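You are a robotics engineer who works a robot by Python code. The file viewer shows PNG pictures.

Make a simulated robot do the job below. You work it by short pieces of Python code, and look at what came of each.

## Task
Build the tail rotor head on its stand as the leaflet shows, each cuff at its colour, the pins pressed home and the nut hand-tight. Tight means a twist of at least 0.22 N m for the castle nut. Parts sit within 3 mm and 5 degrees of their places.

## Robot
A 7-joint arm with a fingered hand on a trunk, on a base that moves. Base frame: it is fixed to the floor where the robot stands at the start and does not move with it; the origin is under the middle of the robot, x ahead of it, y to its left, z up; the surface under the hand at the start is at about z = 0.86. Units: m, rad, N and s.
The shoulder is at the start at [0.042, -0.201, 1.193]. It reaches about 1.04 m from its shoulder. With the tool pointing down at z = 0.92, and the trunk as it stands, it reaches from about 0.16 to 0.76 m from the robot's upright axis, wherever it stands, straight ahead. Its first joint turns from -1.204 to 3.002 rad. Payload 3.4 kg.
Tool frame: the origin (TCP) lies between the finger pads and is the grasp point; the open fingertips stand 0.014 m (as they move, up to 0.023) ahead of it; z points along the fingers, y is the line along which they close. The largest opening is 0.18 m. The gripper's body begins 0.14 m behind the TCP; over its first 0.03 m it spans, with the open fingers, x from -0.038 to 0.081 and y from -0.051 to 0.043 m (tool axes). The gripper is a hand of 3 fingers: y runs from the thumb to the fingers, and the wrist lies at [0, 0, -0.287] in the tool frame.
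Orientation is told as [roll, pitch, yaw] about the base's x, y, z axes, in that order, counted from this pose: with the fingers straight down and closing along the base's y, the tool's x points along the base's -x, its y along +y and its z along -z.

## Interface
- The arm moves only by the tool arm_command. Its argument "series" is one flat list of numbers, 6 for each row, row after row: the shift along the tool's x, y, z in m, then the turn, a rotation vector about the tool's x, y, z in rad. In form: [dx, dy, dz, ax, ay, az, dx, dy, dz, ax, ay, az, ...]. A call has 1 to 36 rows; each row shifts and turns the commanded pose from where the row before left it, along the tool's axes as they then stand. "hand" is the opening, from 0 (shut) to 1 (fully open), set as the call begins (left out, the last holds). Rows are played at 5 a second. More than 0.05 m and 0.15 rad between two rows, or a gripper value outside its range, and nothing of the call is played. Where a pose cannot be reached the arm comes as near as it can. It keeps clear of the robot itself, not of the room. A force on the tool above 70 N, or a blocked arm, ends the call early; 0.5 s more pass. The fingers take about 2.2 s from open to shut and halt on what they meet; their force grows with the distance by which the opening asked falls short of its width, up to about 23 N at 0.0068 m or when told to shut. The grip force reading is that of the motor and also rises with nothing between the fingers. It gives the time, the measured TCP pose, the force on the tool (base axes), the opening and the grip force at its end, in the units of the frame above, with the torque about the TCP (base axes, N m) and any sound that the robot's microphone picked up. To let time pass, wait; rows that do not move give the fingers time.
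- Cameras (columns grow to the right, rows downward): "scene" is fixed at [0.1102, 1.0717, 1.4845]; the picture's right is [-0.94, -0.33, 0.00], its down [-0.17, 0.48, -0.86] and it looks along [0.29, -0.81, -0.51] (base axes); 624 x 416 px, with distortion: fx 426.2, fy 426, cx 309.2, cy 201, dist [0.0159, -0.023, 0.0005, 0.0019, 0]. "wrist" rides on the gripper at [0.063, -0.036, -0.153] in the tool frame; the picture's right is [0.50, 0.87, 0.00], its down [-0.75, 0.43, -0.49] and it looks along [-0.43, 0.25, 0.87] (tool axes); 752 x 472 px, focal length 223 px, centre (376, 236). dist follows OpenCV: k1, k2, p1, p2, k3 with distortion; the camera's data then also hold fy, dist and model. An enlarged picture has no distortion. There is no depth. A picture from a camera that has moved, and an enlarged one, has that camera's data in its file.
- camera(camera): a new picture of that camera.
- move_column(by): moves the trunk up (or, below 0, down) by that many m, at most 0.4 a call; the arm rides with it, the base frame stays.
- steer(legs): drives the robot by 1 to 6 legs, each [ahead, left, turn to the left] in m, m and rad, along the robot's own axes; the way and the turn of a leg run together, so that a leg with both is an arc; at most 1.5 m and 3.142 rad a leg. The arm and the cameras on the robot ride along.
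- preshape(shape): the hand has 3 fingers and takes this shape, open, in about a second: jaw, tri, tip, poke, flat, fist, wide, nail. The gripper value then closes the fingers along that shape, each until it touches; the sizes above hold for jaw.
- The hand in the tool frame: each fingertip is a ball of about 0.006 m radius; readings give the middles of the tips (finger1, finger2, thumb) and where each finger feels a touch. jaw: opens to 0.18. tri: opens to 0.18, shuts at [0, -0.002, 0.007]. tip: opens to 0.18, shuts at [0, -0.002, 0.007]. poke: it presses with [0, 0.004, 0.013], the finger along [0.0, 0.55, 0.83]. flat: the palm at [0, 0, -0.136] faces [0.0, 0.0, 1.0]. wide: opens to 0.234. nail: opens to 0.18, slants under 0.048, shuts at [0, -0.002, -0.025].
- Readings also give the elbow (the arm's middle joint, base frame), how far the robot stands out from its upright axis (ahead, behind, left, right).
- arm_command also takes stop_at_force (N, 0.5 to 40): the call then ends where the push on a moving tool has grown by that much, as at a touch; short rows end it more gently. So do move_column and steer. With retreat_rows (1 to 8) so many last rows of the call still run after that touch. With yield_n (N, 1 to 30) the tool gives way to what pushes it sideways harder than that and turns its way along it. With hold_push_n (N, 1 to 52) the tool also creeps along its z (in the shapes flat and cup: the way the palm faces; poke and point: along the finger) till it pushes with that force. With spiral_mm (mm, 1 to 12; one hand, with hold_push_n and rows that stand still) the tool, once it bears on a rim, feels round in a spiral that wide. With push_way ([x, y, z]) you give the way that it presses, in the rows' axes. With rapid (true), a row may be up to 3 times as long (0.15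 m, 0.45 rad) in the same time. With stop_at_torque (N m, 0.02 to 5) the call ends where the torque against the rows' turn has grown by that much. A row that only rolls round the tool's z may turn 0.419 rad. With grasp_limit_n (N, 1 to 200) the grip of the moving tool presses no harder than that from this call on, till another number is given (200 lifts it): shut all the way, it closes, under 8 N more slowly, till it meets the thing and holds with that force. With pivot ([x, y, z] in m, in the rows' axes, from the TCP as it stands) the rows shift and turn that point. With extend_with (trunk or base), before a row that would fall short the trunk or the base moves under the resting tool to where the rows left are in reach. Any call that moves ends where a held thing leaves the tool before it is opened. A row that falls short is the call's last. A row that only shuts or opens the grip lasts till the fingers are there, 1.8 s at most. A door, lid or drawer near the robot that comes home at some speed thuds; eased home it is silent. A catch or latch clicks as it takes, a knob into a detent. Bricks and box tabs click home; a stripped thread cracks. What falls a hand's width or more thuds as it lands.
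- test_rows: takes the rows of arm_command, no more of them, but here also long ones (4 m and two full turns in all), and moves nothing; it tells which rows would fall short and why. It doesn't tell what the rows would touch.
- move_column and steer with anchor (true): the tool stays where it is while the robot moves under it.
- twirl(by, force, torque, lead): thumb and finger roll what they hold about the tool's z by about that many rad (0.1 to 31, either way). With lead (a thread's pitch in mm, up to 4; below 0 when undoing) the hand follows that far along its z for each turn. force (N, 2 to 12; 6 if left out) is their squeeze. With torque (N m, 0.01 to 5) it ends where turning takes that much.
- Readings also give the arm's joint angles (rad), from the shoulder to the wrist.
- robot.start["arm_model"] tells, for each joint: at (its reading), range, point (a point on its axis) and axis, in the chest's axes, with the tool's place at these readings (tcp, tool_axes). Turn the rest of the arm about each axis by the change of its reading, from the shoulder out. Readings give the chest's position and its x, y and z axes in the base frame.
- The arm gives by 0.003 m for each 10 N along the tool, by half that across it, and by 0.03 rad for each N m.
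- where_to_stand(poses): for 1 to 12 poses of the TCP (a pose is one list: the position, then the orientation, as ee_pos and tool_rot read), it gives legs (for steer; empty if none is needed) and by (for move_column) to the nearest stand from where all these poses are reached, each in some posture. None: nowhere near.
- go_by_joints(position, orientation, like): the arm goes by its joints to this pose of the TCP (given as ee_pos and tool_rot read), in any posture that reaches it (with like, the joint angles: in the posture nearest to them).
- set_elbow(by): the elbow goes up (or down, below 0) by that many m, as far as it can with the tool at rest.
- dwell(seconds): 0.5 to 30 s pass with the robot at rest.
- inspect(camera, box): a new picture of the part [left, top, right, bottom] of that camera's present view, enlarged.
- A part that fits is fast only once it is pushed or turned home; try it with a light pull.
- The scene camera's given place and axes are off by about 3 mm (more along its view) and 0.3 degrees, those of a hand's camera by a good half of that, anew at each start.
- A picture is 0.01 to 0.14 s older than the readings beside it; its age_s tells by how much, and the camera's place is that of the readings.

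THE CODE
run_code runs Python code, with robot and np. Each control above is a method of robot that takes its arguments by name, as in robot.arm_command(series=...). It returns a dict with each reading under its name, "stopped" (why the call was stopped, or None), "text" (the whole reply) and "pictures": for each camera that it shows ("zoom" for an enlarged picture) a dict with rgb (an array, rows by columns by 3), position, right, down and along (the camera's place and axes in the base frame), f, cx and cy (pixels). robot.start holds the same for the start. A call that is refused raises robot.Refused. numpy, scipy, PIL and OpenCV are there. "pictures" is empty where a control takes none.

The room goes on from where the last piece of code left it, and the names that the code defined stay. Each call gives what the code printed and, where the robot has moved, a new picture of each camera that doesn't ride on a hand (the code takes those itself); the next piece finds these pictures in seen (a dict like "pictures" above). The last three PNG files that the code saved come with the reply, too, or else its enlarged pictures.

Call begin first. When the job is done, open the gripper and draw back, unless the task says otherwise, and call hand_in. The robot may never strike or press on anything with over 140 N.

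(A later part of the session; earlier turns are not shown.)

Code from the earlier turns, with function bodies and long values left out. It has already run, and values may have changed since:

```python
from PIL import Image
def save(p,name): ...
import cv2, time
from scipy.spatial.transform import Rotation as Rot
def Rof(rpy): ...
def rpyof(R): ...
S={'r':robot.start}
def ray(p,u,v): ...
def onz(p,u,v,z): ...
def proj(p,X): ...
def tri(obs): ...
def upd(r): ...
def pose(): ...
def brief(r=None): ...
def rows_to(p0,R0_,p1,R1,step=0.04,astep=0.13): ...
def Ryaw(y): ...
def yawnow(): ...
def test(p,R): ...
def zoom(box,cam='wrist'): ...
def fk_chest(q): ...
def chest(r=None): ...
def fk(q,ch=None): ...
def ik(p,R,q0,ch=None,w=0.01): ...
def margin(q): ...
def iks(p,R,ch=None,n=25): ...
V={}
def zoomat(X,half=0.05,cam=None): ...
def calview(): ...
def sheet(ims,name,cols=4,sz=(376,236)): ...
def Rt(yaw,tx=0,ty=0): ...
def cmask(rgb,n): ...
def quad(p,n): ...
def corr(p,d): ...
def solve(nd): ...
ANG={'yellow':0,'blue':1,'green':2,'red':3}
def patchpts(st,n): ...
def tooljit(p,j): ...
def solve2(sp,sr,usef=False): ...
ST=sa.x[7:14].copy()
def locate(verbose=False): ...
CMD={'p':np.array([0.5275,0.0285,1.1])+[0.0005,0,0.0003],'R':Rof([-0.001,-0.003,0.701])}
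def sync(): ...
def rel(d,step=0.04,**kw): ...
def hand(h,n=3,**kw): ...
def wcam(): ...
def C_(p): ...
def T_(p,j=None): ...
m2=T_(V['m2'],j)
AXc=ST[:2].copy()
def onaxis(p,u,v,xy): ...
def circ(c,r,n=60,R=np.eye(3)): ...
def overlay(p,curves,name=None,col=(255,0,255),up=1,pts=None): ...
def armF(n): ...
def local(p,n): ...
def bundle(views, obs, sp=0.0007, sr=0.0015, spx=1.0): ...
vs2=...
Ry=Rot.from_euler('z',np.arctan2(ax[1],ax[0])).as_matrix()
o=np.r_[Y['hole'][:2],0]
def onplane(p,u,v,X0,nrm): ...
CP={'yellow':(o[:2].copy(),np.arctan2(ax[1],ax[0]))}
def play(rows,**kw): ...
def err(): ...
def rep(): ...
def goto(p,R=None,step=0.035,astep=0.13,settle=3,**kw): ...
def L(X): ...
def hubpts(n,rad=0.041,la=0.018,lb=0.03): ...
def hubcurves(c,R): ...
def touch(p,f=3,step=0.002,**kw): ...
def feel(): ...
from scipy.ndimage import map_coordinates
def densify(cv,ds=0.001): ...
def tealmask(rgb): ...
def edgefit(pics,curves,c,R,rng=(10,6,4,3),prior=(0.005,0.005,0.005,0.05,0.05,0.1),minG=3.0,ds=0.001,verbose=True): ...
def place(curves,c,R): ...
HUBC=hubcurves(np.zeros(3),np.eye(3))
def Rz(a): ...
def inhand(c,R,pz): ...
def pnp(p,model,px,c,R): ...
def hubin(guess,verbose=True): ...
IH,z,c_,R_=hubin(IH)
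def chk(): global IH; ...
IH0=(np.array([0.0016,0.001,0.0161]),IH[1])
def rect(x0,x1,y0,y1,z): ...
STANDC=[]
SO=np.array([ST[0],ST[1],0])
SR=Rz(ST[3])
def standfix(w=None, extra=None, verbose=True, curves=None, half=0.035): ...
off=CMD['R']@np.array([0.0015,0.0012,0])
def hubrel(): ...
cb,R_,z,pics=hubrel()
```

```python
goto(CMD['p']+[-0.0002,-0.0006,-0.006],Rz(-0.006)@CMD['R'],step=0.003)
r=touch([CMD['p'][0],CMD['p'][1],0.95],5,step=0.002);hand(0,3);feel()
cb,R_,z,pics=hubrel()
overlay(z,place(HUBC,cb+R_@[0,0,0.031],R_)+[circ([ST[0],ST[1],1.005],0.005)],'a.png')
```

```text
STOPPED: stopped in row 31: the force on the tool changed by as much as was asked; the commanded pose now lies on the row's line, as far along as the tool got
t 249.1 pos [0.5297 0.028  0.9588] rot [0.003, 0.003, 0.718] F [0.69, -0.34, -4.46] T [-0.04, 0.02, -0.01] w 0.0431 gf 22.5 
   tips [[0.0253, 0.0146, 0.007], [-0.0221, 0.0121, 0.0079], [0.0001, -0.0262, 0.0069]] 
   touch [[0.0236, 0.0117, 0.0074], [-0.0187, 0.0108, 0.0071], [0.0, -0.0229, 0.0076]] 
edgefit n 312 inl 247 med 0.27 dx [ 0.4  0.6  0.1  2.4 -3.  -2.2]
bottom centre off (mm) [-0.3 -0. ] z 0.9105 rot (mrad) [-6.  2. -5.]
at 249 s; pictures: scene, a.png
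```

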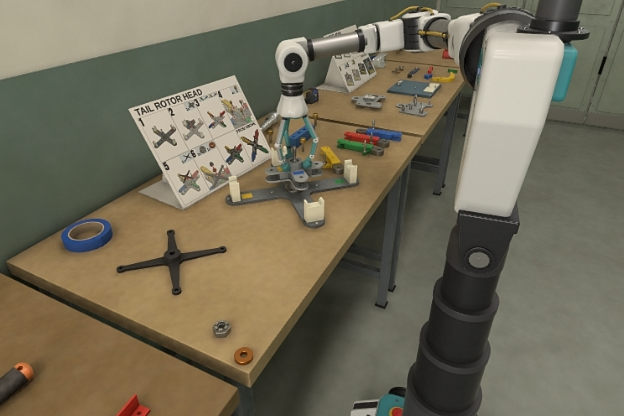

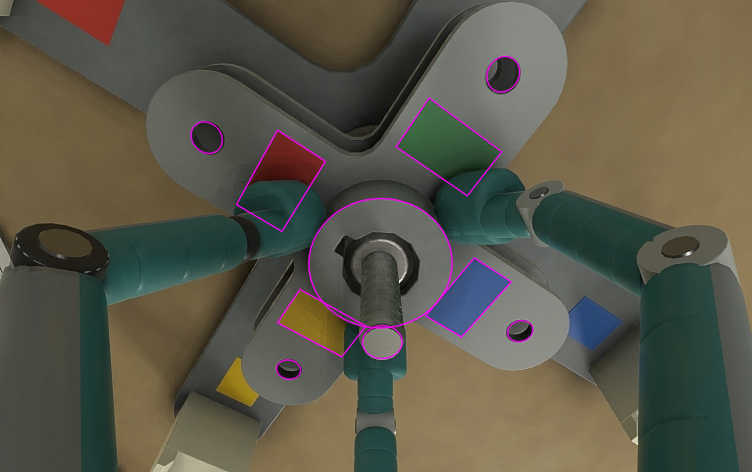

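```python
rel([0,0,-0.0015],step=0.001);feel()
rel([0,0,-0.001],step=0.001);feel()
hand(0.24,4);hand(0.42,5);feel()
rel([0,0,0.09],step=0.02)
hand(0.8,5)
def hubworld(verbose=True):
    fix,pics=standfix(verbose=verbose)
    c=np.array([ST[0],ST[1],0.9405]);z=fix(T_(zoomat(c,0.085)));c,R=edgefit(z,HUBC,c,SR,rng=(10,6,4,3),verbose=verbose)
    print('hub top centre off',((c-SO)[:2]*1000).round(1),'z',c[2].round(4),'rot',(Rot.from_matrix(R@SR.T).as_rotvec()*1000).round(0))
    return c,R,z
cH,RH,z=hubworld();overlay(z,place(HUBC,cH,RH),'a.png')
goto(CMD['p'],1.6);cH2,RH2,z=hubworld()
save(zoom([240,130,345,200],'scene'),'b.png')
```

```text
t 251.3 pos [0.5295 0.0282 0.9586] rot [0.003, 0.003, 0.718] F [1.18, -0.95, -2.22] T [-0.05, -0.01, -0.01] w 0.0437 gf 22.5 
   tips [[0.0253, 0.0146, 0.007], [-0.0221, 0.0121, 0.0079], [-0.0002, -0.0264, 0.0059]] 
   touch [[0.0231, 0.0123, 0.007], [-0.0189, 0.0108, 0.0071], [0.0, -0.0231, 0.0059]] 
t 253.3 pos [0.5287 0.0283 0.9569] rot [0.003, 0.003, 0.718] F [1.12, 0.61, 0.36] T [-0.04, 0.03, -0.02] w 0.0435 gf 23.2 
   tips [[0.0253, 0.0146, 0.007], [-0.0221, 0.0121, 0.0079], [-0.0002, -0.0264, 0.0059]] 
   touch [[0.0224, 0.0119, 0.0077], [-0.019, 0.0106, 0.0069], [0.0, -0.0231, 0.0061]] 
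t 259.0 pos [0.5284 0.028  0.9569] rot [0.003, 0.001, 0.72] F [0.38, 0.33, 0.4] T [0.02, 0.0, 0.04] w 0.0752 gf 0.0 
   tips [[0.038, 0.0212, 0.0071], [-0.0379, 0.022, 0.0063], [0.0001, -0.0452, 0.0079]] 
   touch None 
edgefit n 691 inl 575 med 0.36 dx [-1.1  0.1  0.8  0.5 -0.7 -1.6]
edgefit n 730 inl 631 med 0.31 dx [-0.2 -0.4  1.  -4.7  1.1  0.8]
hub top centre off [-0.2 -0.4] z 0.9415 rot [-5.  1.  1.]
edgefit n 395 inl 361 med 0.32 dx [-0.1 -0.8  1.8 -0.3  1.1 -0.9]
edgefit n 705 inl 629 med 0.34 dx [-0.  -0.3  1.  -9.6 -0.6  0. ]
hub top centre off [-0.  -0.3] z 0.9415 rot [-10.  -1.   0.]
at 266 s; pictures: scene, a.png, b.png
```

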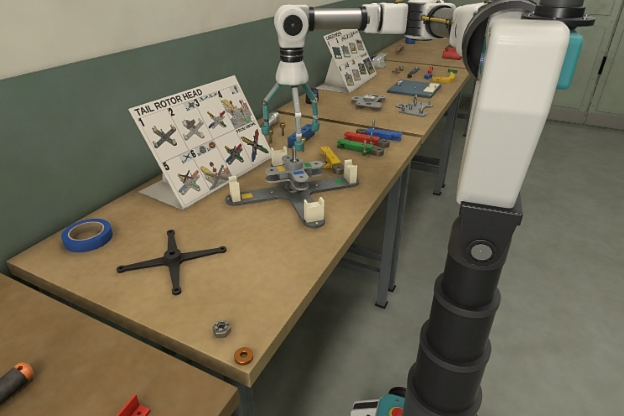

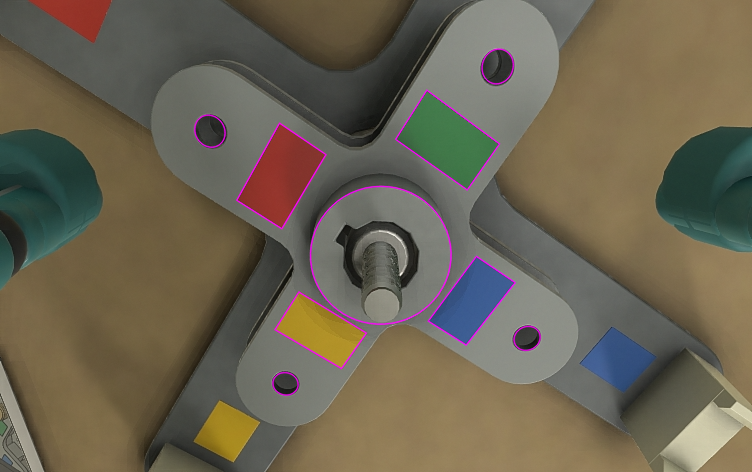

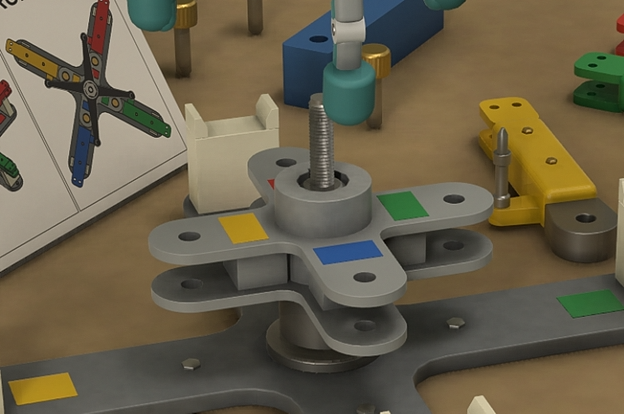

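```python
def fitcirc(p,z0,r0,xy,rngs=(8,4,3),arc=None):
    best=[]
    im=cv2.GaussianBlur(p['rgb'].astype(np.float32),(0,0),0.8).mean(-1);gy,gx=np.gradient(im);g=np.hypot(gx,gy)
    for z_ in np.arange(z0-0.005,z0+0.005,0.00025):
        for r_ in np.arange(r0-0.0012,r0+0.0012,0.0001):
            U=proj(p,circ([xy[0],xy[1],z_],r_,120));best.append((np.minimum(map_coordinates(g,[U[:,1],U[:,0]],order=1),8).mean(),z_,r_))
    return np.array(max(best))
for z0,r0 in [(0.908,0.023),(0.958,0.0105),(1.005,0.005),(0.872,0.029)]: print(fitcirc(m2,z0,r0,AXc))
overlay(m2,[circ([ST[0],ST[1],z_],r_) for z_,r_ in [(0.9093,0.0225),(0.9593,0.010),(1.0053,0.005)]],'a.png')
```

```text
[6.9706 0.909  0.0223]
[5.585  0.9602 0.0093]
[8.     1.0055 0.0049]
[5.4823 0.875  0.03  ]
at 266 s; pictures: a.png
```

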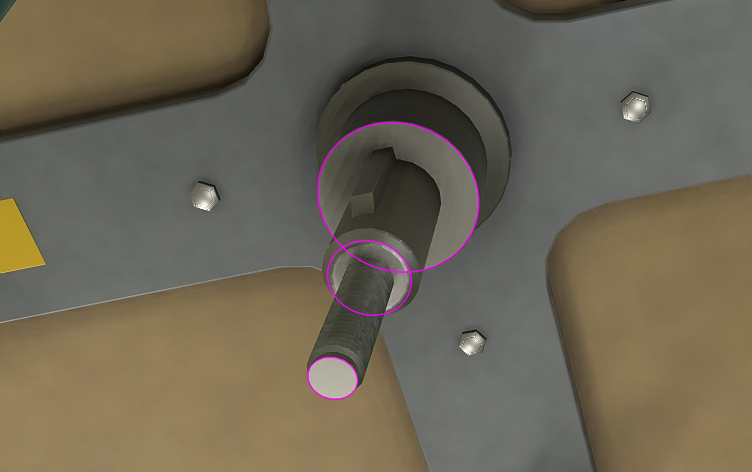

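```python
def arc(c,r,a0,a1,n=30):
    a=np.linspace(a0,a1,n);return np.array(c)+np.stack([r*np.cos(a),r*np.sin(a),0*a],1)
def score(p,cv):
    if 'g' not in p:
        im=cv2.GaussianBlur(p['rgb'].astype(np.float32),(0,0),0.8);gy,gx=np.gradient(im,axis=(0,1));p['g']=np.sqrt((gx**2+gy**2).sum(-1))
    U=proj(p,cv);return np.minimum(map_coordinates(p['g'],[U[:,1],U[:,0]],order=1),10).mean()
W_=lambda cv:o+cv@Ry.T
best=max((sum(score(p,W_(arc([0,0,z_],r_,1.6,4.7))) for p in vs2[1:]),z_,r_) for z_ in np.arange(0.873,0.880,0.0002) for r_ in np.arange(0.018,0.022,0.0001));print('lug top',best)
rl=best[2]
for p,(a0,a1) in [(vs2[2],(3.7,4.9)),(vs2[3],(1.3,2.3))]:
    sc_=[(score(p,W_(arc([0,0,z_],rl,a0,a1))),z_) for z_ in np.arange(0.853,0.866,0.0002)];print('lug bottom',max(sc_))
def cuffcurves(zt=0.0172,zf=0.0226):
    return [arc([0,0,zt],rl,1.35,4.93),circ([0,0,zt],0.0052),circ([0.147,0.007,zf],0.003,20),circ([0.147,-0.007,zf],0.003,20),
      np.array([[0.126,0.016,zf],[0.15,0.016,zf]]),np.array([[0.126,-0.016,zf],[0.15,-0.016,zf]]),np.array([[0.1595,-0.007,zf],[0.1595,0.007,zf]]),
      circ([0.0603,0,zf+0.001],0.0033,20),circ([0.1045,0,zf+0.001],0.0033,20)]
ims=[overlay(p,place(cuffcurves()+[arc([0,0,0],rl,1.35,4.93),rect(0.023,0.124,-0.016,0.016,0.0),circ([0.04,0.036,0.0444],0.006)],o+[0,0,0.8591],Ry),up=2) for p in vs2[1:]]
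for im,n in zip(ims,'abc'): Image.fromarray(im).save(n+'.png')
```

```text
lug top (np.float32(29.245619), np.float64(0.8761999999999996), np.float64(0.018499999999999996))
lug bottom (np.float32(10.0), np.float64(0.8569999999999995))
lug bottom (np.float32(8.506309), np.float64(0.8573999999999995))
at 266 s; pictures: a.png, b.png, c.png
```

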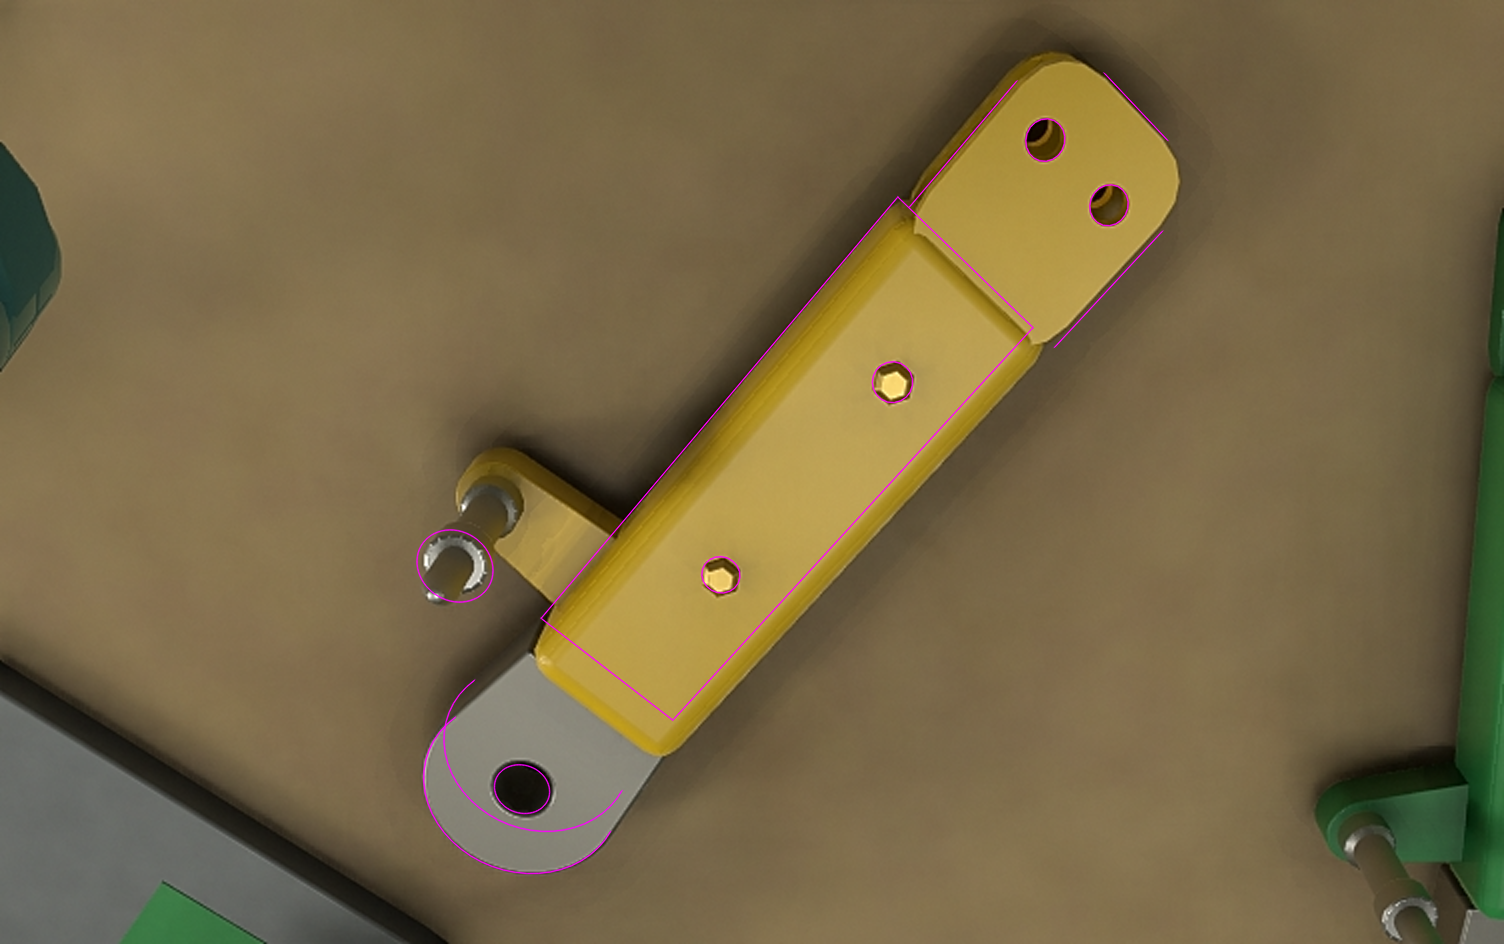

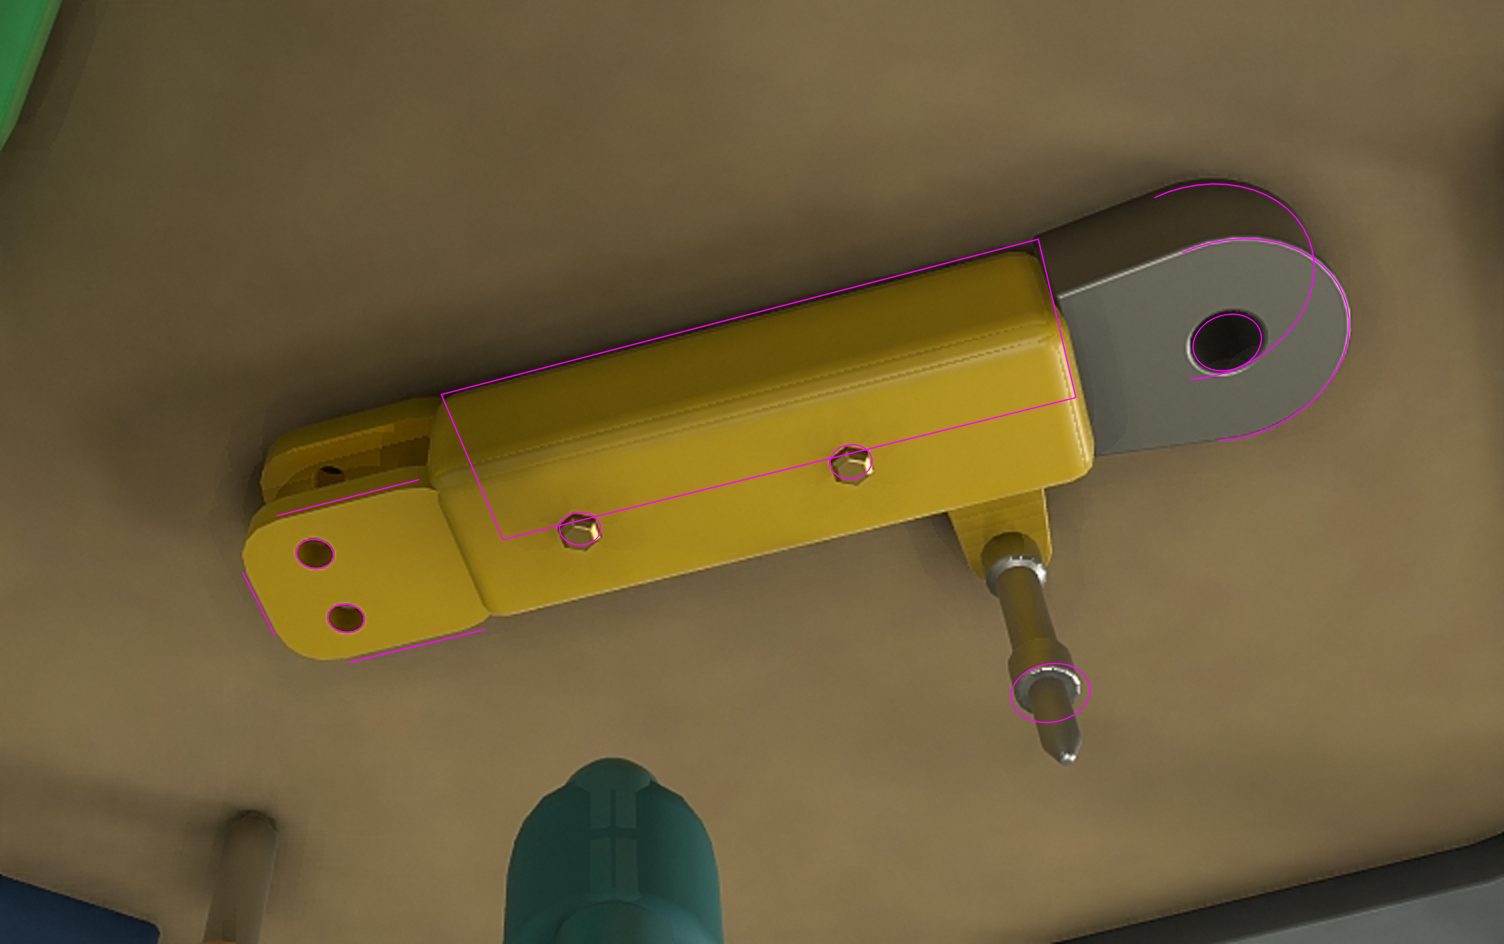

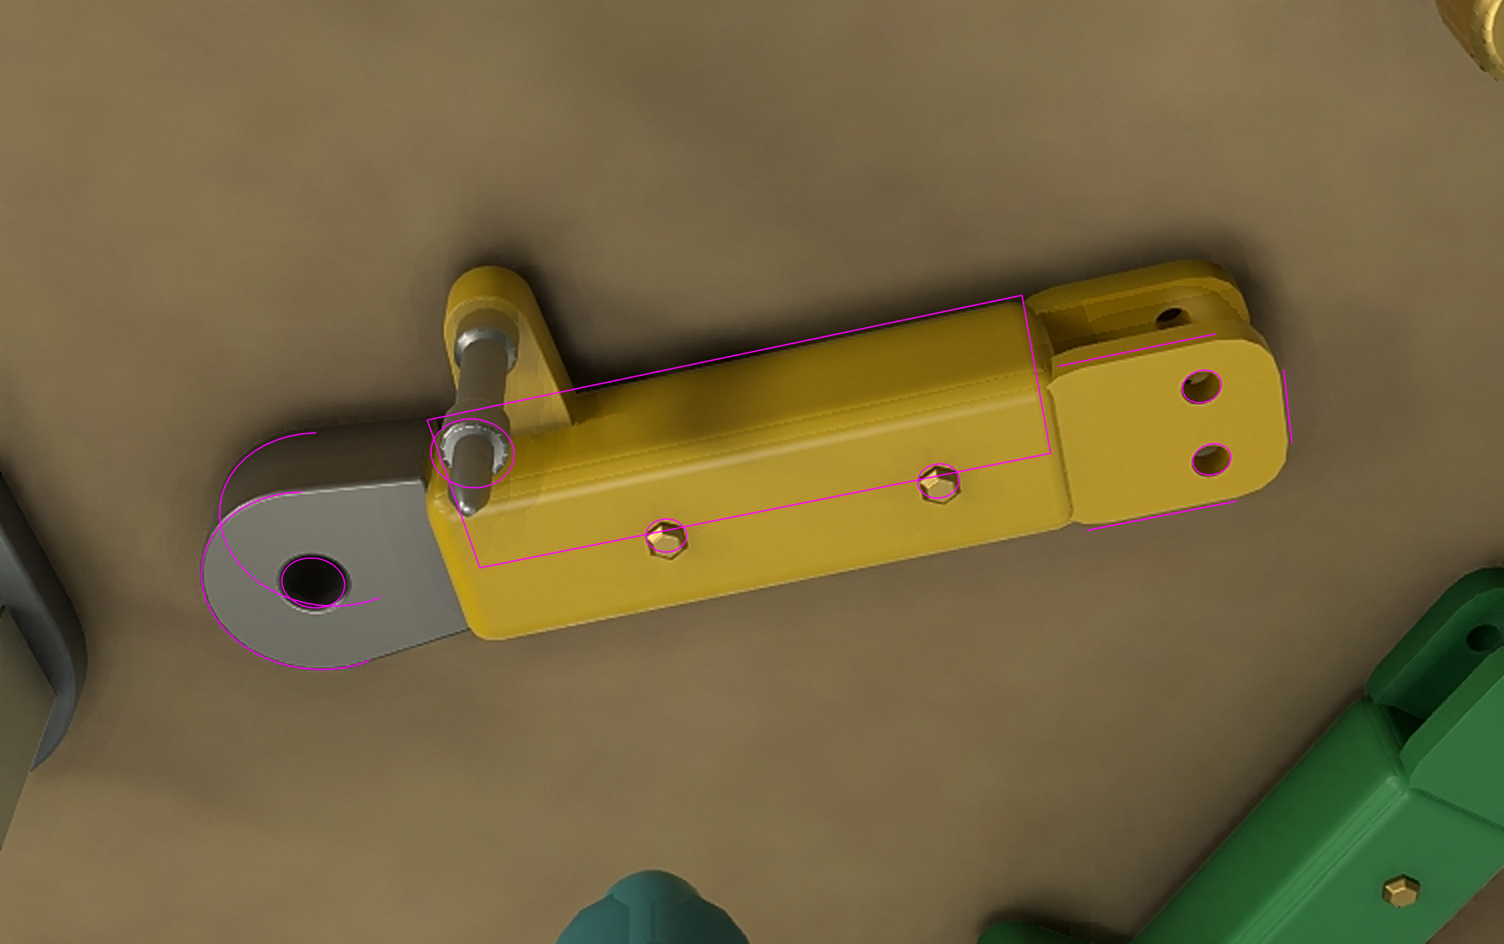

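```python
goto([0.5,0.03,1.12],1.6,hand=1.0)
r=upd(robot.steer(legs=[[-0.02,-0.32,0]]));print(r['robot x, y, heading'],r['stopped'])
upd(robot.dwell(seconds=1.5));sync()
goto([0.42,-0.40,1.05],1.6);rep()
w=wcam();save(w,'a.png');V['c1']=T_(w)
V['c1z']=T_(zoomat([0.41,-0.41,0.88],0.125,w));save(V['c1z'],'b.png')
```

```text
[0.0083, 0.06, 0.002] None
276.2 [-0.7  3.6  0.7 -0.9 -3.   5. ] [0.0111, 0.0506, 1.3448] [0.0061, -0.0063, 1.0] [0.0117, 0.0589, 0.002] [1.395, 1.506, -1.389, 1.805, -1.59, 1.573, 0.262]
at 276 s; pictures: scene, a.png, b.png
```

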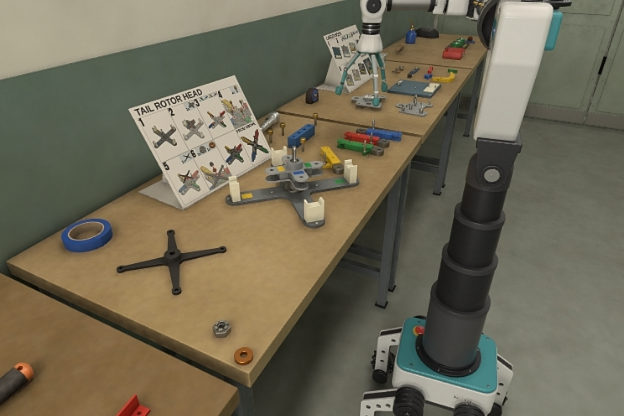

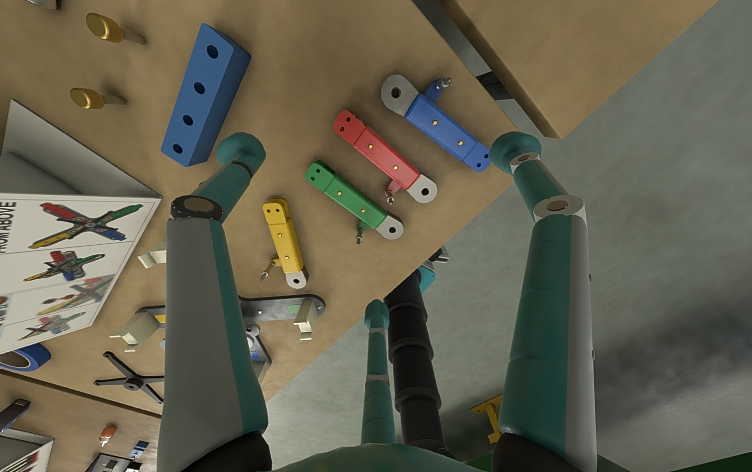

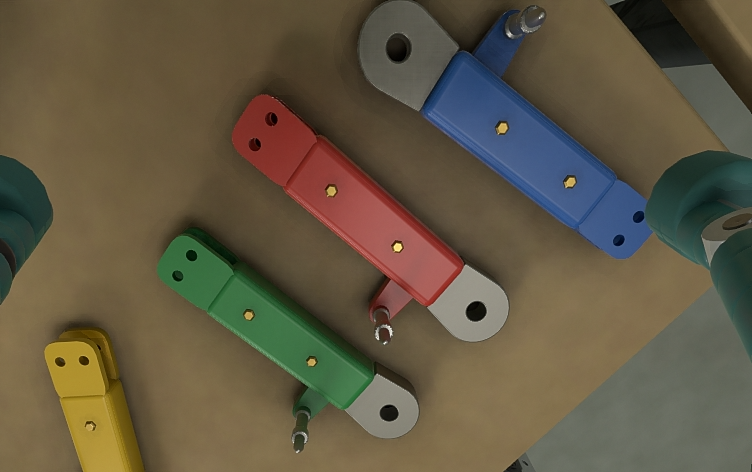

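```python
ZT=0.8593
def cuffcurves():
    zt,zf=0.018,0.0236
    return [arc([0,0,zt],0.0185,1.35,4.93),circ([0,0,zt],0.0056),circ([0.1469,0.007,zf],0.003,20),circ([0.1469,-0.007,zf],0.003,20),
      np.array([[0.128,0.015,zf],[0.15,0.015,zf]]),np.array([[0.128,-0.015,zf],[0.15,-0.015,zf]]),np.array([[0.159,-0.007,zf],[0.159,0.007,zf]]),
      np.array([[0.005,0.0179,zt],[0.019,0.0146,zt]]),np.array([[0.005,-0.0179,zt],[0.019,-0.0146,zt]]),
      circ([0.0603,0,zf+0.0012],0.0034,20),circ([0.1045,0,zf+0.0012],0.0034,20)]
CUFFC=cuffcurves()
CM=[[0,0,0.018],[0.0603,0,0.0255],[0.1045,0,0.0255],[0.1469,0,0.0236]]
p=V['c1z']
for n,px in dict(green=[(389,413),(312,362),(249,315),(184,266)],red=[(476,311),(398,247),(331,190),(263,132)],blue=[(399,48),(502,128),(570,182),(629,229)]).items():
    a=onz(p,*px[0],ZT+0.018);b=onz(p,*px[3],ZT+0.0236);CP[n]=(a[:2],np.arctan2(*(b-a)[1::-1]));print(n,CP[n],np.linalg.norm((b-a)[:2]))
im=np.full((800,900,3),255,np.uint8)
def mp(X): X=np.atleast_2d(X);return np.round(np.stack([(X[:,0]-0.25)*2000,(-0.17-X[:,1])*2000],1)).astype(np.int32)
for n,(xy,a) in CP.items():
    T=lambda Q:np.r_[xy,0]+np.array(Q)@Rz(a).T
    for cv in [rect(0.02,0.159,-.015,.015,0),circ([0,0,0],0.0185),rect(0.03,0.05,0.015,0.044,0),circ([0.04,0.036,0],0.005)]: cv2.polylines(im,[mp(T(cv))],False,(0,0,0),1)
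    for s,col in [(0.027,(255,0,0)),(0.037,(0,0,255))]:
        for an in (90,210,330):
            cv2.polylines(im,[mp(T(circ([0.062+(s+0.004)*np.cos(np.radians(an)),-0.007+(s+0.004)*np.sin(np.radians(an)),0],0.0105)))],False,col,1)
Image.fromarray(im).save('a.png')
```

```text
green (array([ 0.3462, -0.3267]), np.float64(-0.12493128713126891)) 0.14637958054395742
red (array([ 0.3406, -0.4069]), np.float64(-0.11975182854196573)) 0.14606336484551988
blue (array([ 0.4487, -0.488 ]), np.float64(3.119846405656802)) 0.1468001972908836
at 276 s; pictures: a.png
```

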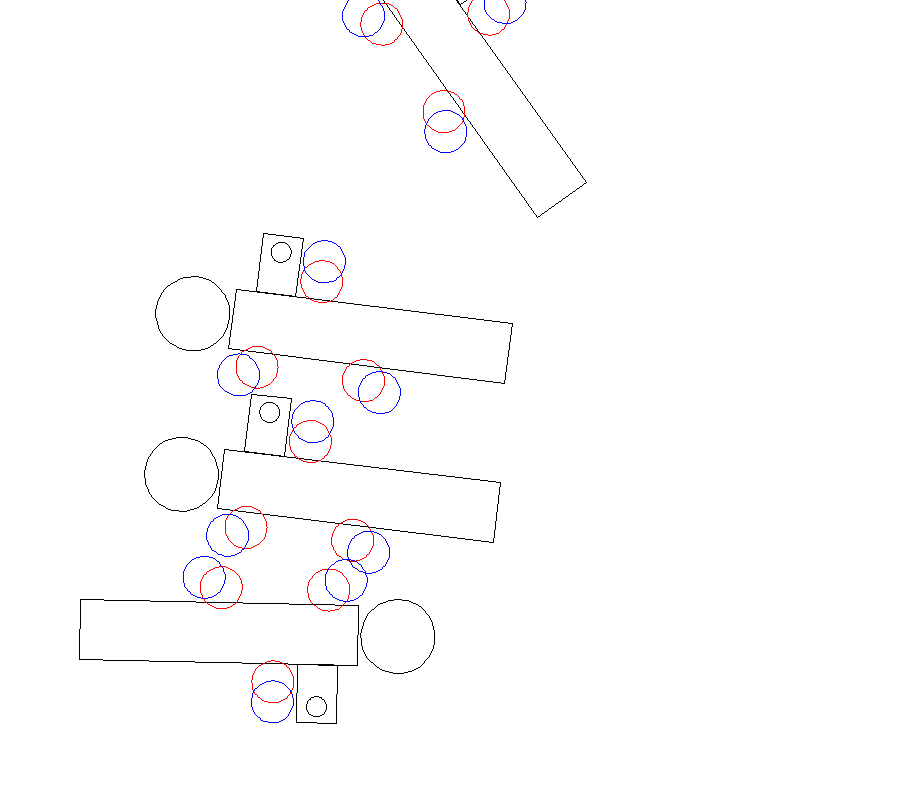

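```python
def unwrap(ps): # yaw of the commanded pose, unwrapped by joint 7
    return ps
def yaw_of(R): return rpyof(R)[2]
CMD['yaw']=1.6
def go(p,yaw,tiltR=None,**kw):
    # goes by way of intermediate yaws so that the turn runs the intended way round
    p=np.array(p,float);p0=CMD['p'].copy();y0=CMD['yaw'];n=int(np.ceil(abs(yaw-y0)/2.5)) or 1
    for k in range(1,n):
        goto(p0+(p-p0)*k/n,y0+(yaw-y0)*k/n,**{**kw,'settle':0})
    CMD['yaw']=yaw
    return goto(p,Ryaw(yaw) if tiltR is None else tiltR,**kw)
XG,YG=0.062,-0.0085
def cuffgrasp(n):
    xy,a=CP[n];return (np.r_[xy,0]+Rz(a)@[XG,YG,0])[:2]
def seecuff(n,name=None):
    xy,a=CP[n];c=np.r_[xy,ZT];R=Rz(a)
    z=T_(zoomat(c+R@[0.07,0,0.02],0.075))
    c,R=edgefit(z,CUFFC,c,R,rng=(16,8,4,3),prior=(0.005,0.005,0.001,0.001,0.001,0.05),verbose=False)
    if name: overlay(z,place(CUFFC,c,R),name)
    a2=a+Rot.from_matrix(R@Rz(a).T).as_rotvec()[2]
    print(n,c,round(a2,4));return np.r_[c[:2],a2]
def hover(n,psi):
    g=cuffgrasp(n);E=[]
    for k,z_ in enumerate((0.98,0.955,0.935)):
        go([g[0],g[1],z_],psi,hand=0.38);E.append(seecuff(n,'a.png'))
    E=np.mean(E,0);CP[n]=(E[:2],E[2]);return E
g=cuffgrasp('yellow');go([g[0],g[1],1.05],2.188)
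print(hover('yellow',2.188));rep()
```

```text
yellow [ 0.4393 -0.1406  0.8575] -0.9603
yellow [ 0.4394 -0.1399  0.8577] -0.9606
yellow [ 0.4396 -0.1407  0.859 ] -0.9597
[ 0.4394 -0.1404 -0.9602]
285.0 [-1.5  2.  -2.9 -5.8 -0.5  3. ] [0.0151, 0.0507, 1.3445] [0.007, -0.005, 1.0] [0.0117, 0.0589, 0.002] [1.283, 1.045, -1.51, 1.826, -1.77, 1.428, 0.171]
at 285 s; pictures: scene, a.png
```

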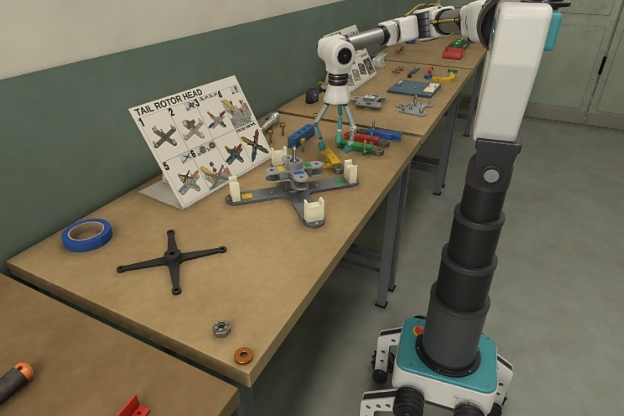

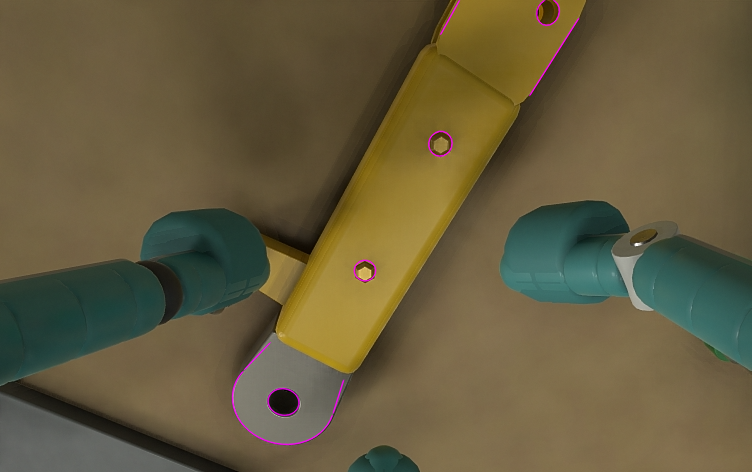

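```python
def trim(gain=0.4):
    e=err()/1000;CMD['p']=CMD['p']+gain*e[:3];CMD['R']=Rot.from_rotvec(gain*e[3:]).as_matrix()@CMD['R']
g=cuffgrasp('yellow');psi=CP['yellow'][1]+np.pi
for z_ in (0.93,0.925,0.92,0.915,0.91):
    trim();go([g[0],g[1],z_],psi,step=0.01);print(err().round(1))
trim(0.25)
goto([g[0],g[1],0.905],psi,step=0.01)
touch([g[0],g[1],ZT+0.0205],3,step=0.003);hand(0.38,3);feel()
save(zoomat(np.r_[g,0.88],0.06),'a.png')
```

```text
[-0.1  1.8  1.  -1.  -5.6 -2.4]
[ 0.2  1.7  0.8 -1.  -5.6 -2.4]
[ 1.7 -0.3  1.8 -0.7  4.4 -0.4]
[-0.   0.4 -0.7 -0.7  4.4 -0.4]
[-0.1  1.6  0.1  1.1 -1.6 -0.4]
t 295.8 pos [ 0.4677 -0.1955  0.8807] rot [-0.002, 0.0, 2.181] F [0.02, 0.11, -0.06] T [-0.01, 0.0, 0.02] w 0.0684 gf 0.0 
   tips [[0.0346, 0.0193, 0.0069], [-0.0351, 0.0201, 0.0069], [0.0004, -0.0401, 0.0074]] 
   touch None
at 296 s; pictures: scene, a.png
```

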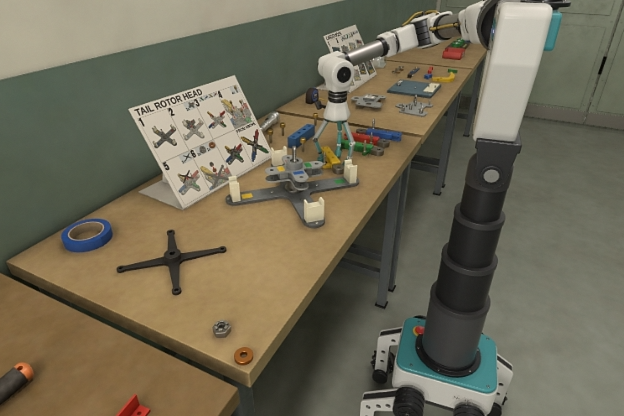

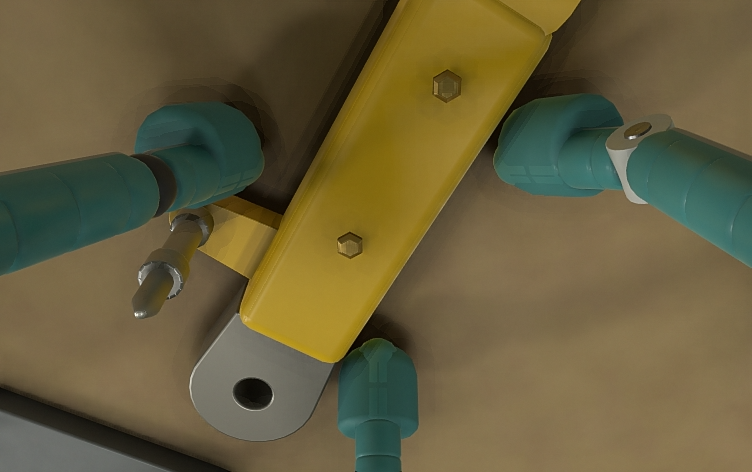

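```python
hand(0.29,4);feel()
hand(0.25,3);feel()
hand(0.0,7);feel()
def cuffin(guess,fix=None,verbose=True,name=None,rng=(16,8,4,3)):
    P,Rt_=pose();c=P+Rt_@guess[0];R=Rt_@guess[1]
    w=wcam();zs=[T_(zoomat(c+R@[0.045,0,0.02],0.055,w)),T_(zoomat(c+R@[0.125,0,0.02],0.04,w))]
    if fix: zs=[fix(z) for z in zs]
    c,R=edgefit(zs,CUFFC,c,R,rng=rng,verbose=False)
    ih=inhand(c,R,zs[0]['pose'])
    if verbose: print('in hand',(ih[0]*1000).round(1),(Rot.from_matrix(ih[1]@np.diag([1,-1,-1])).as_rotvec()*1000).round(0),'world',c,Rot.from_matrix(R).as_euler('xyz'))
    if name: sheet([overlay(z,place(CUFFC,c,R)) for z in zs],name,2,(752,472))
    return ih,c,R
IC=inhand(np.r_[CP['yellow'][0],ZT-0.001],Rz(CP['yellow'][1]),pose())
IC,c_,R_=cuffin(IC,name='a.png')
rel([0,0,0.012],step=0.003,settle=4);feel()
IC,c_,R_=cuffin(IC,name='b.png')
```

```text
t 297.4 pos [ 0.4677 -0.1956  0.8807] rot [-0.002, 0.001, 2.181] F [0.03, -0.03, -0.04] T [0.0, -0.02, -0.01] w 0.0528 gf 0.0 
   tips [[0.0287, 0.0165, 0.0073], [-0.0291, 0.0169, 0.0072], [0.0003, -0.0317, 0.0074]] 
   touch None 
t 298.8 pos [ 0.4677 -0.1955  0.881 ] rot [-0.002, 0.001, 2.181] F [-0.1, 0.09, 0.09] T [0.0, -0.01, -0.02] w 0.0434 gf 0.6 
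   tips [[0.0243, 0.0145, 0.0064], [-0.0227, 0.0138, 0.007], [0.0004, -0.0284, 0.0076]] 
   touch [[0.0241, 0.0073, 0.0067], [-0.0232, 0.0091, 0.0075], [0.0002, -0.0244, 0.0073]] 
t 300.5 pos [ 0.4692 -0.1955  0.8801] rot [-0.002, 0.0, 2.181] F [-0.16, -0.14, -0.05] T [0.02, 0.0, 0.0] w 0.0379 gf 23.6 
   tips [[0.0052, 0.0093, 0.0031], [-0.006, 0.009, 0.003], [-0.0001, -0.0309, 0.0057]] 
   touch [[0.0067, 0.0049, 0.0058], [-0.0064, 0.0047, 0.0046], [0.0, -0.0271, 0.0061]] 
in hand [-62.5  -8.2  21.3] [-22.   6.  -4.] world [ 0.4402 -0.1396  0.8588] [-0.0201 -0.0055 -0.9563]
t 302.6 pos [ 0.4671 -0.1956  0.892 ] rot [-0.001, 0.0, 2.181] F [-0.34, 0.16, -3.31] T [-0.05, 0.1, 0.0] w 0.0385 gf 22.9 
   tips [[0.0069, 0.0079, 0.0029], [-0.0063, 0.0075, 0.0025], [-0.0001, -0.0309, 0.0057]] 
   touch [[0.0071, 0.0051, 0.005], [-0.0055, 0.0053, 0.0057], [0.0008, -0.0269, 0.0066]] 
in hand [-61.7 -11.4  18.9] [-21. -23.  22.] world [ 0.4411 -0.1385  0.8731] [-0.0204  0.0224 -0.983 ]
at 303 s; pictures: scene, a.png, b.png
```

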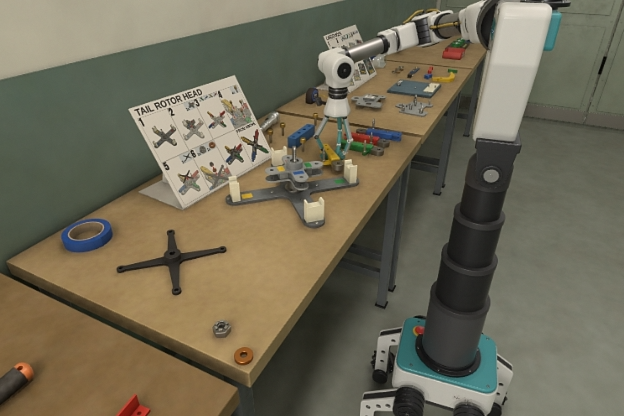

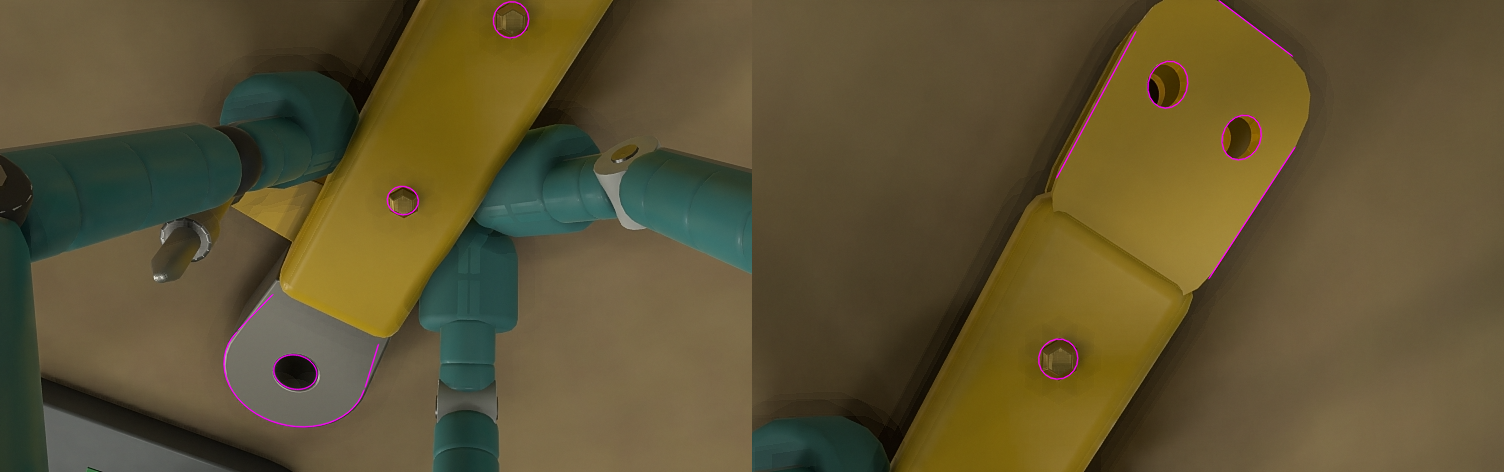

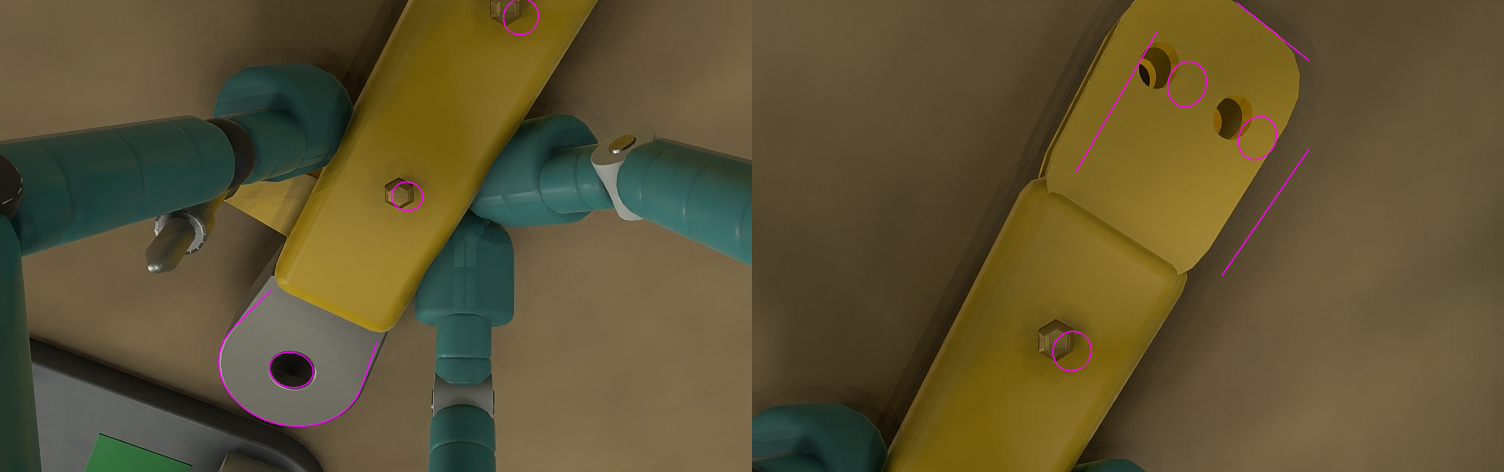

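```python
def coarse(pics,curves,c,R,span=0.004,st=0.0007,yaws=(0,),zs=None):
    if isinstance(pics,dict): pics=[pics]
    D=[densify(np.array(cv,float),0.0015) for cv in curves];P=np.vstack([d[0] for d in D]);Tn=np.vstack([d[1] for d in D]);cen=P.mean(0)
    gs=[]
    for p in pics:
        im=cv2.GaussianBlur(p['rgb'].astype(np.float32),(0,0),2.0);gy,gx=np.gradient(im,axis=(0,1))
        J=[np.minimum((gx*gx).sum(-1),1e9),(gx*gy).sum(-1),(gy*gy).sum(-1)];tr=J[0]+J[2]+1e-6;k=np.minimum(np.sqrt(tr),4)/tr
        gs.append([cv2.GaussianBlur(x*k,(0,0),1.0) for x in J])
    a=np.arange(-span,span+1e-9,st);G=np.stack(np.meshgrid(a,a,a[::2] if zs is None else zs,indexing='ij'),-1).reshape(-1,3)
    best=None
    for yw in yaws:
        Ry_=Rz(yw)@R;c2=c+R@cen-Ry_@cen;X=c2+P@Ry_.T;sc_=np.zeros(len(G))
        for p,g in zip(pics,gs):
            U=proj(p,X);t=proj(p,X+Tn@Ry_.T*1e-4)-U;t/=np.linalg.norm(t,axis=1)[:,None];ok=(U[:,0]>0)&(U[:,0]<751)&(U[:,1]>0)&(U[:,1]<471)
            if not ok.any(): continue
            UU=proj(p,(X[ok][None]+G[:,None]).reshape(-1,3)).round().astype(int);ui=UU[:,0].clip(0,751);vi=UU[:,1].clip(0,471)
            nx=np.tile(-t[ok,1],len(G));ny=np.tile(t[ok,0],len(G))
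            v=g[0][vi,ui]*(nx*nx-ny*ny)+4*g[1][vi,ui]*nx*ny+g[2][vi,ui]*(ny*ny-nx*nx)
            sc_+=v.reshape(len(G),-1).sum(1)
        k=sc_.argmax()
        if best is None or sc_[k]>best[0]: best=(sc_[k],c2+G[k],Ry_)
    return best[1],best[2]
def cuffin(guess,fix=None,verbose=True,name=None,rng=(10,6,4,3),curves=None):
    curves=curves or CUFFC
    P,Rt_=pose();c=P+Rt_@guess[0];R=Rt_@guess[1]
    w=wcam();zs=[T_(zoomat(c+R@[0.045,0,0.02],0.055,w)),T_(zoomat(c+R@[0.125,0,0.02],0.04,w))]
    c,R=coarse(zs,curves,c,R,yaws=(-0.03,-0.015,0,0.015,0.03))
    c,R=edgefit(zs,curves,c,R,rng=rng,verbose=verbose)
    ih=inhand(c,R,zs[0]['pose'])
    if name: sheet([overlay(z,place(curves,c,R)) for z in zs],name,2,(752,472))
    if fix:
        zf=fix(zs[0]);A=np.stack([zs[0][k] for k in('right','down','along')],1);B=np.stack([zf[k] for k in('right','down','along')],1);dR=B@A.T
        c=zf['position']+dR@(c-zs[0]['position']);R=dR@R
    if verbose: print('in hand',(ih[0]*1000).round(1),(Rot.from_matrix(ih[1]@np.diag([1,-1,-1])).as_rotvec()*1000).round(0),'world',c,Rot.from_matrix(R).as_euler('xyz'))
    return ih,c,R
IC=(np.array([-0.0625,-0.0082,0.0213]),Rot.from_rotvec([-0.022,0.006,-0.004]).as_matrix()@np.diag([1,-1,-1.]))
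t0=time.time();IC,c_,R_=cuffin(IC,name='a.png');print(time.time()-t0)
TT=[]
for k in range(8): upd(robot.dwell(seconds=0.5));TT.append(S['r']['ft_torque']+S['r']['mean force'] if 'mean force' in S['r'] else S['r']['ft_torque']+S['r']['force'])
print(np.mean(TT,0),np.std(TT,0))
rel([0,0,0.015],step=0.005);IC,c_,R_=cuffin(IC)
rel([0,0,0.02],step=0.01);IC,c_,R_=cuffin(IC,name='b.png');feel()
```

```text
edgefit n 219 inl 156 med 0.43 dx [ 0.1  0.1  0.8 22.1 11.3 -5.3]
in hand [-61.7 -11.4  18.9] [-18. -18. -14.] world [ 0.4411 -0.1385  0.8731] [-0.0172  0.0185 -0.9468]
6.2113189697265625
[-0.0125  0.0513  0.0063 -0.0162 -0.0188 -3.5375] [0.0198 0.0162 0.0158 0.1677 0.3052 0.1876]
edgefit n 224 inl 166 med 0.36 dx [ 0.2  0.3 -0.1 -2.3 -9.1 -2.4]
in hand [-60.4  -9.3  21.5] [-12. -11. -12.] world [ 0.4409 -0.1404  0.8854] [-0.0111  0.0113 -0.9491]
edgefit n 224 inl 167 med 0.42 dx [-0.2 -0.4 -0.4 -3.3  4.6  1.3]
in hand [-60.6 -11.1  21.7] [-18. -11. -13.] world [ 0.4413 -0.1384  0.9057] [-0.0167  0.0114 -0.9478]
t 309.8 pos [ 0.4669 -0.1944  0.9274] rot [-0.001, 0.0, 2.181] F [0.41, 0.07, -3.49] T [-0.03, 0.02, -0.03] w 0.0384 gf 22.8 
   tips [[0.0069, 0.0079, 0.0029], [-0.0059, 0.009, 0.0025], [-0.0001, -0.0309, 0.0057]] 
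   touch [[0.0075, 0.0058, 0.0047], [-0.0064, 0.0043, 0.0053], [-0.0003, -0.027, 0.0063]]
at 310 s; pictures: scene, a.png, b.png
```

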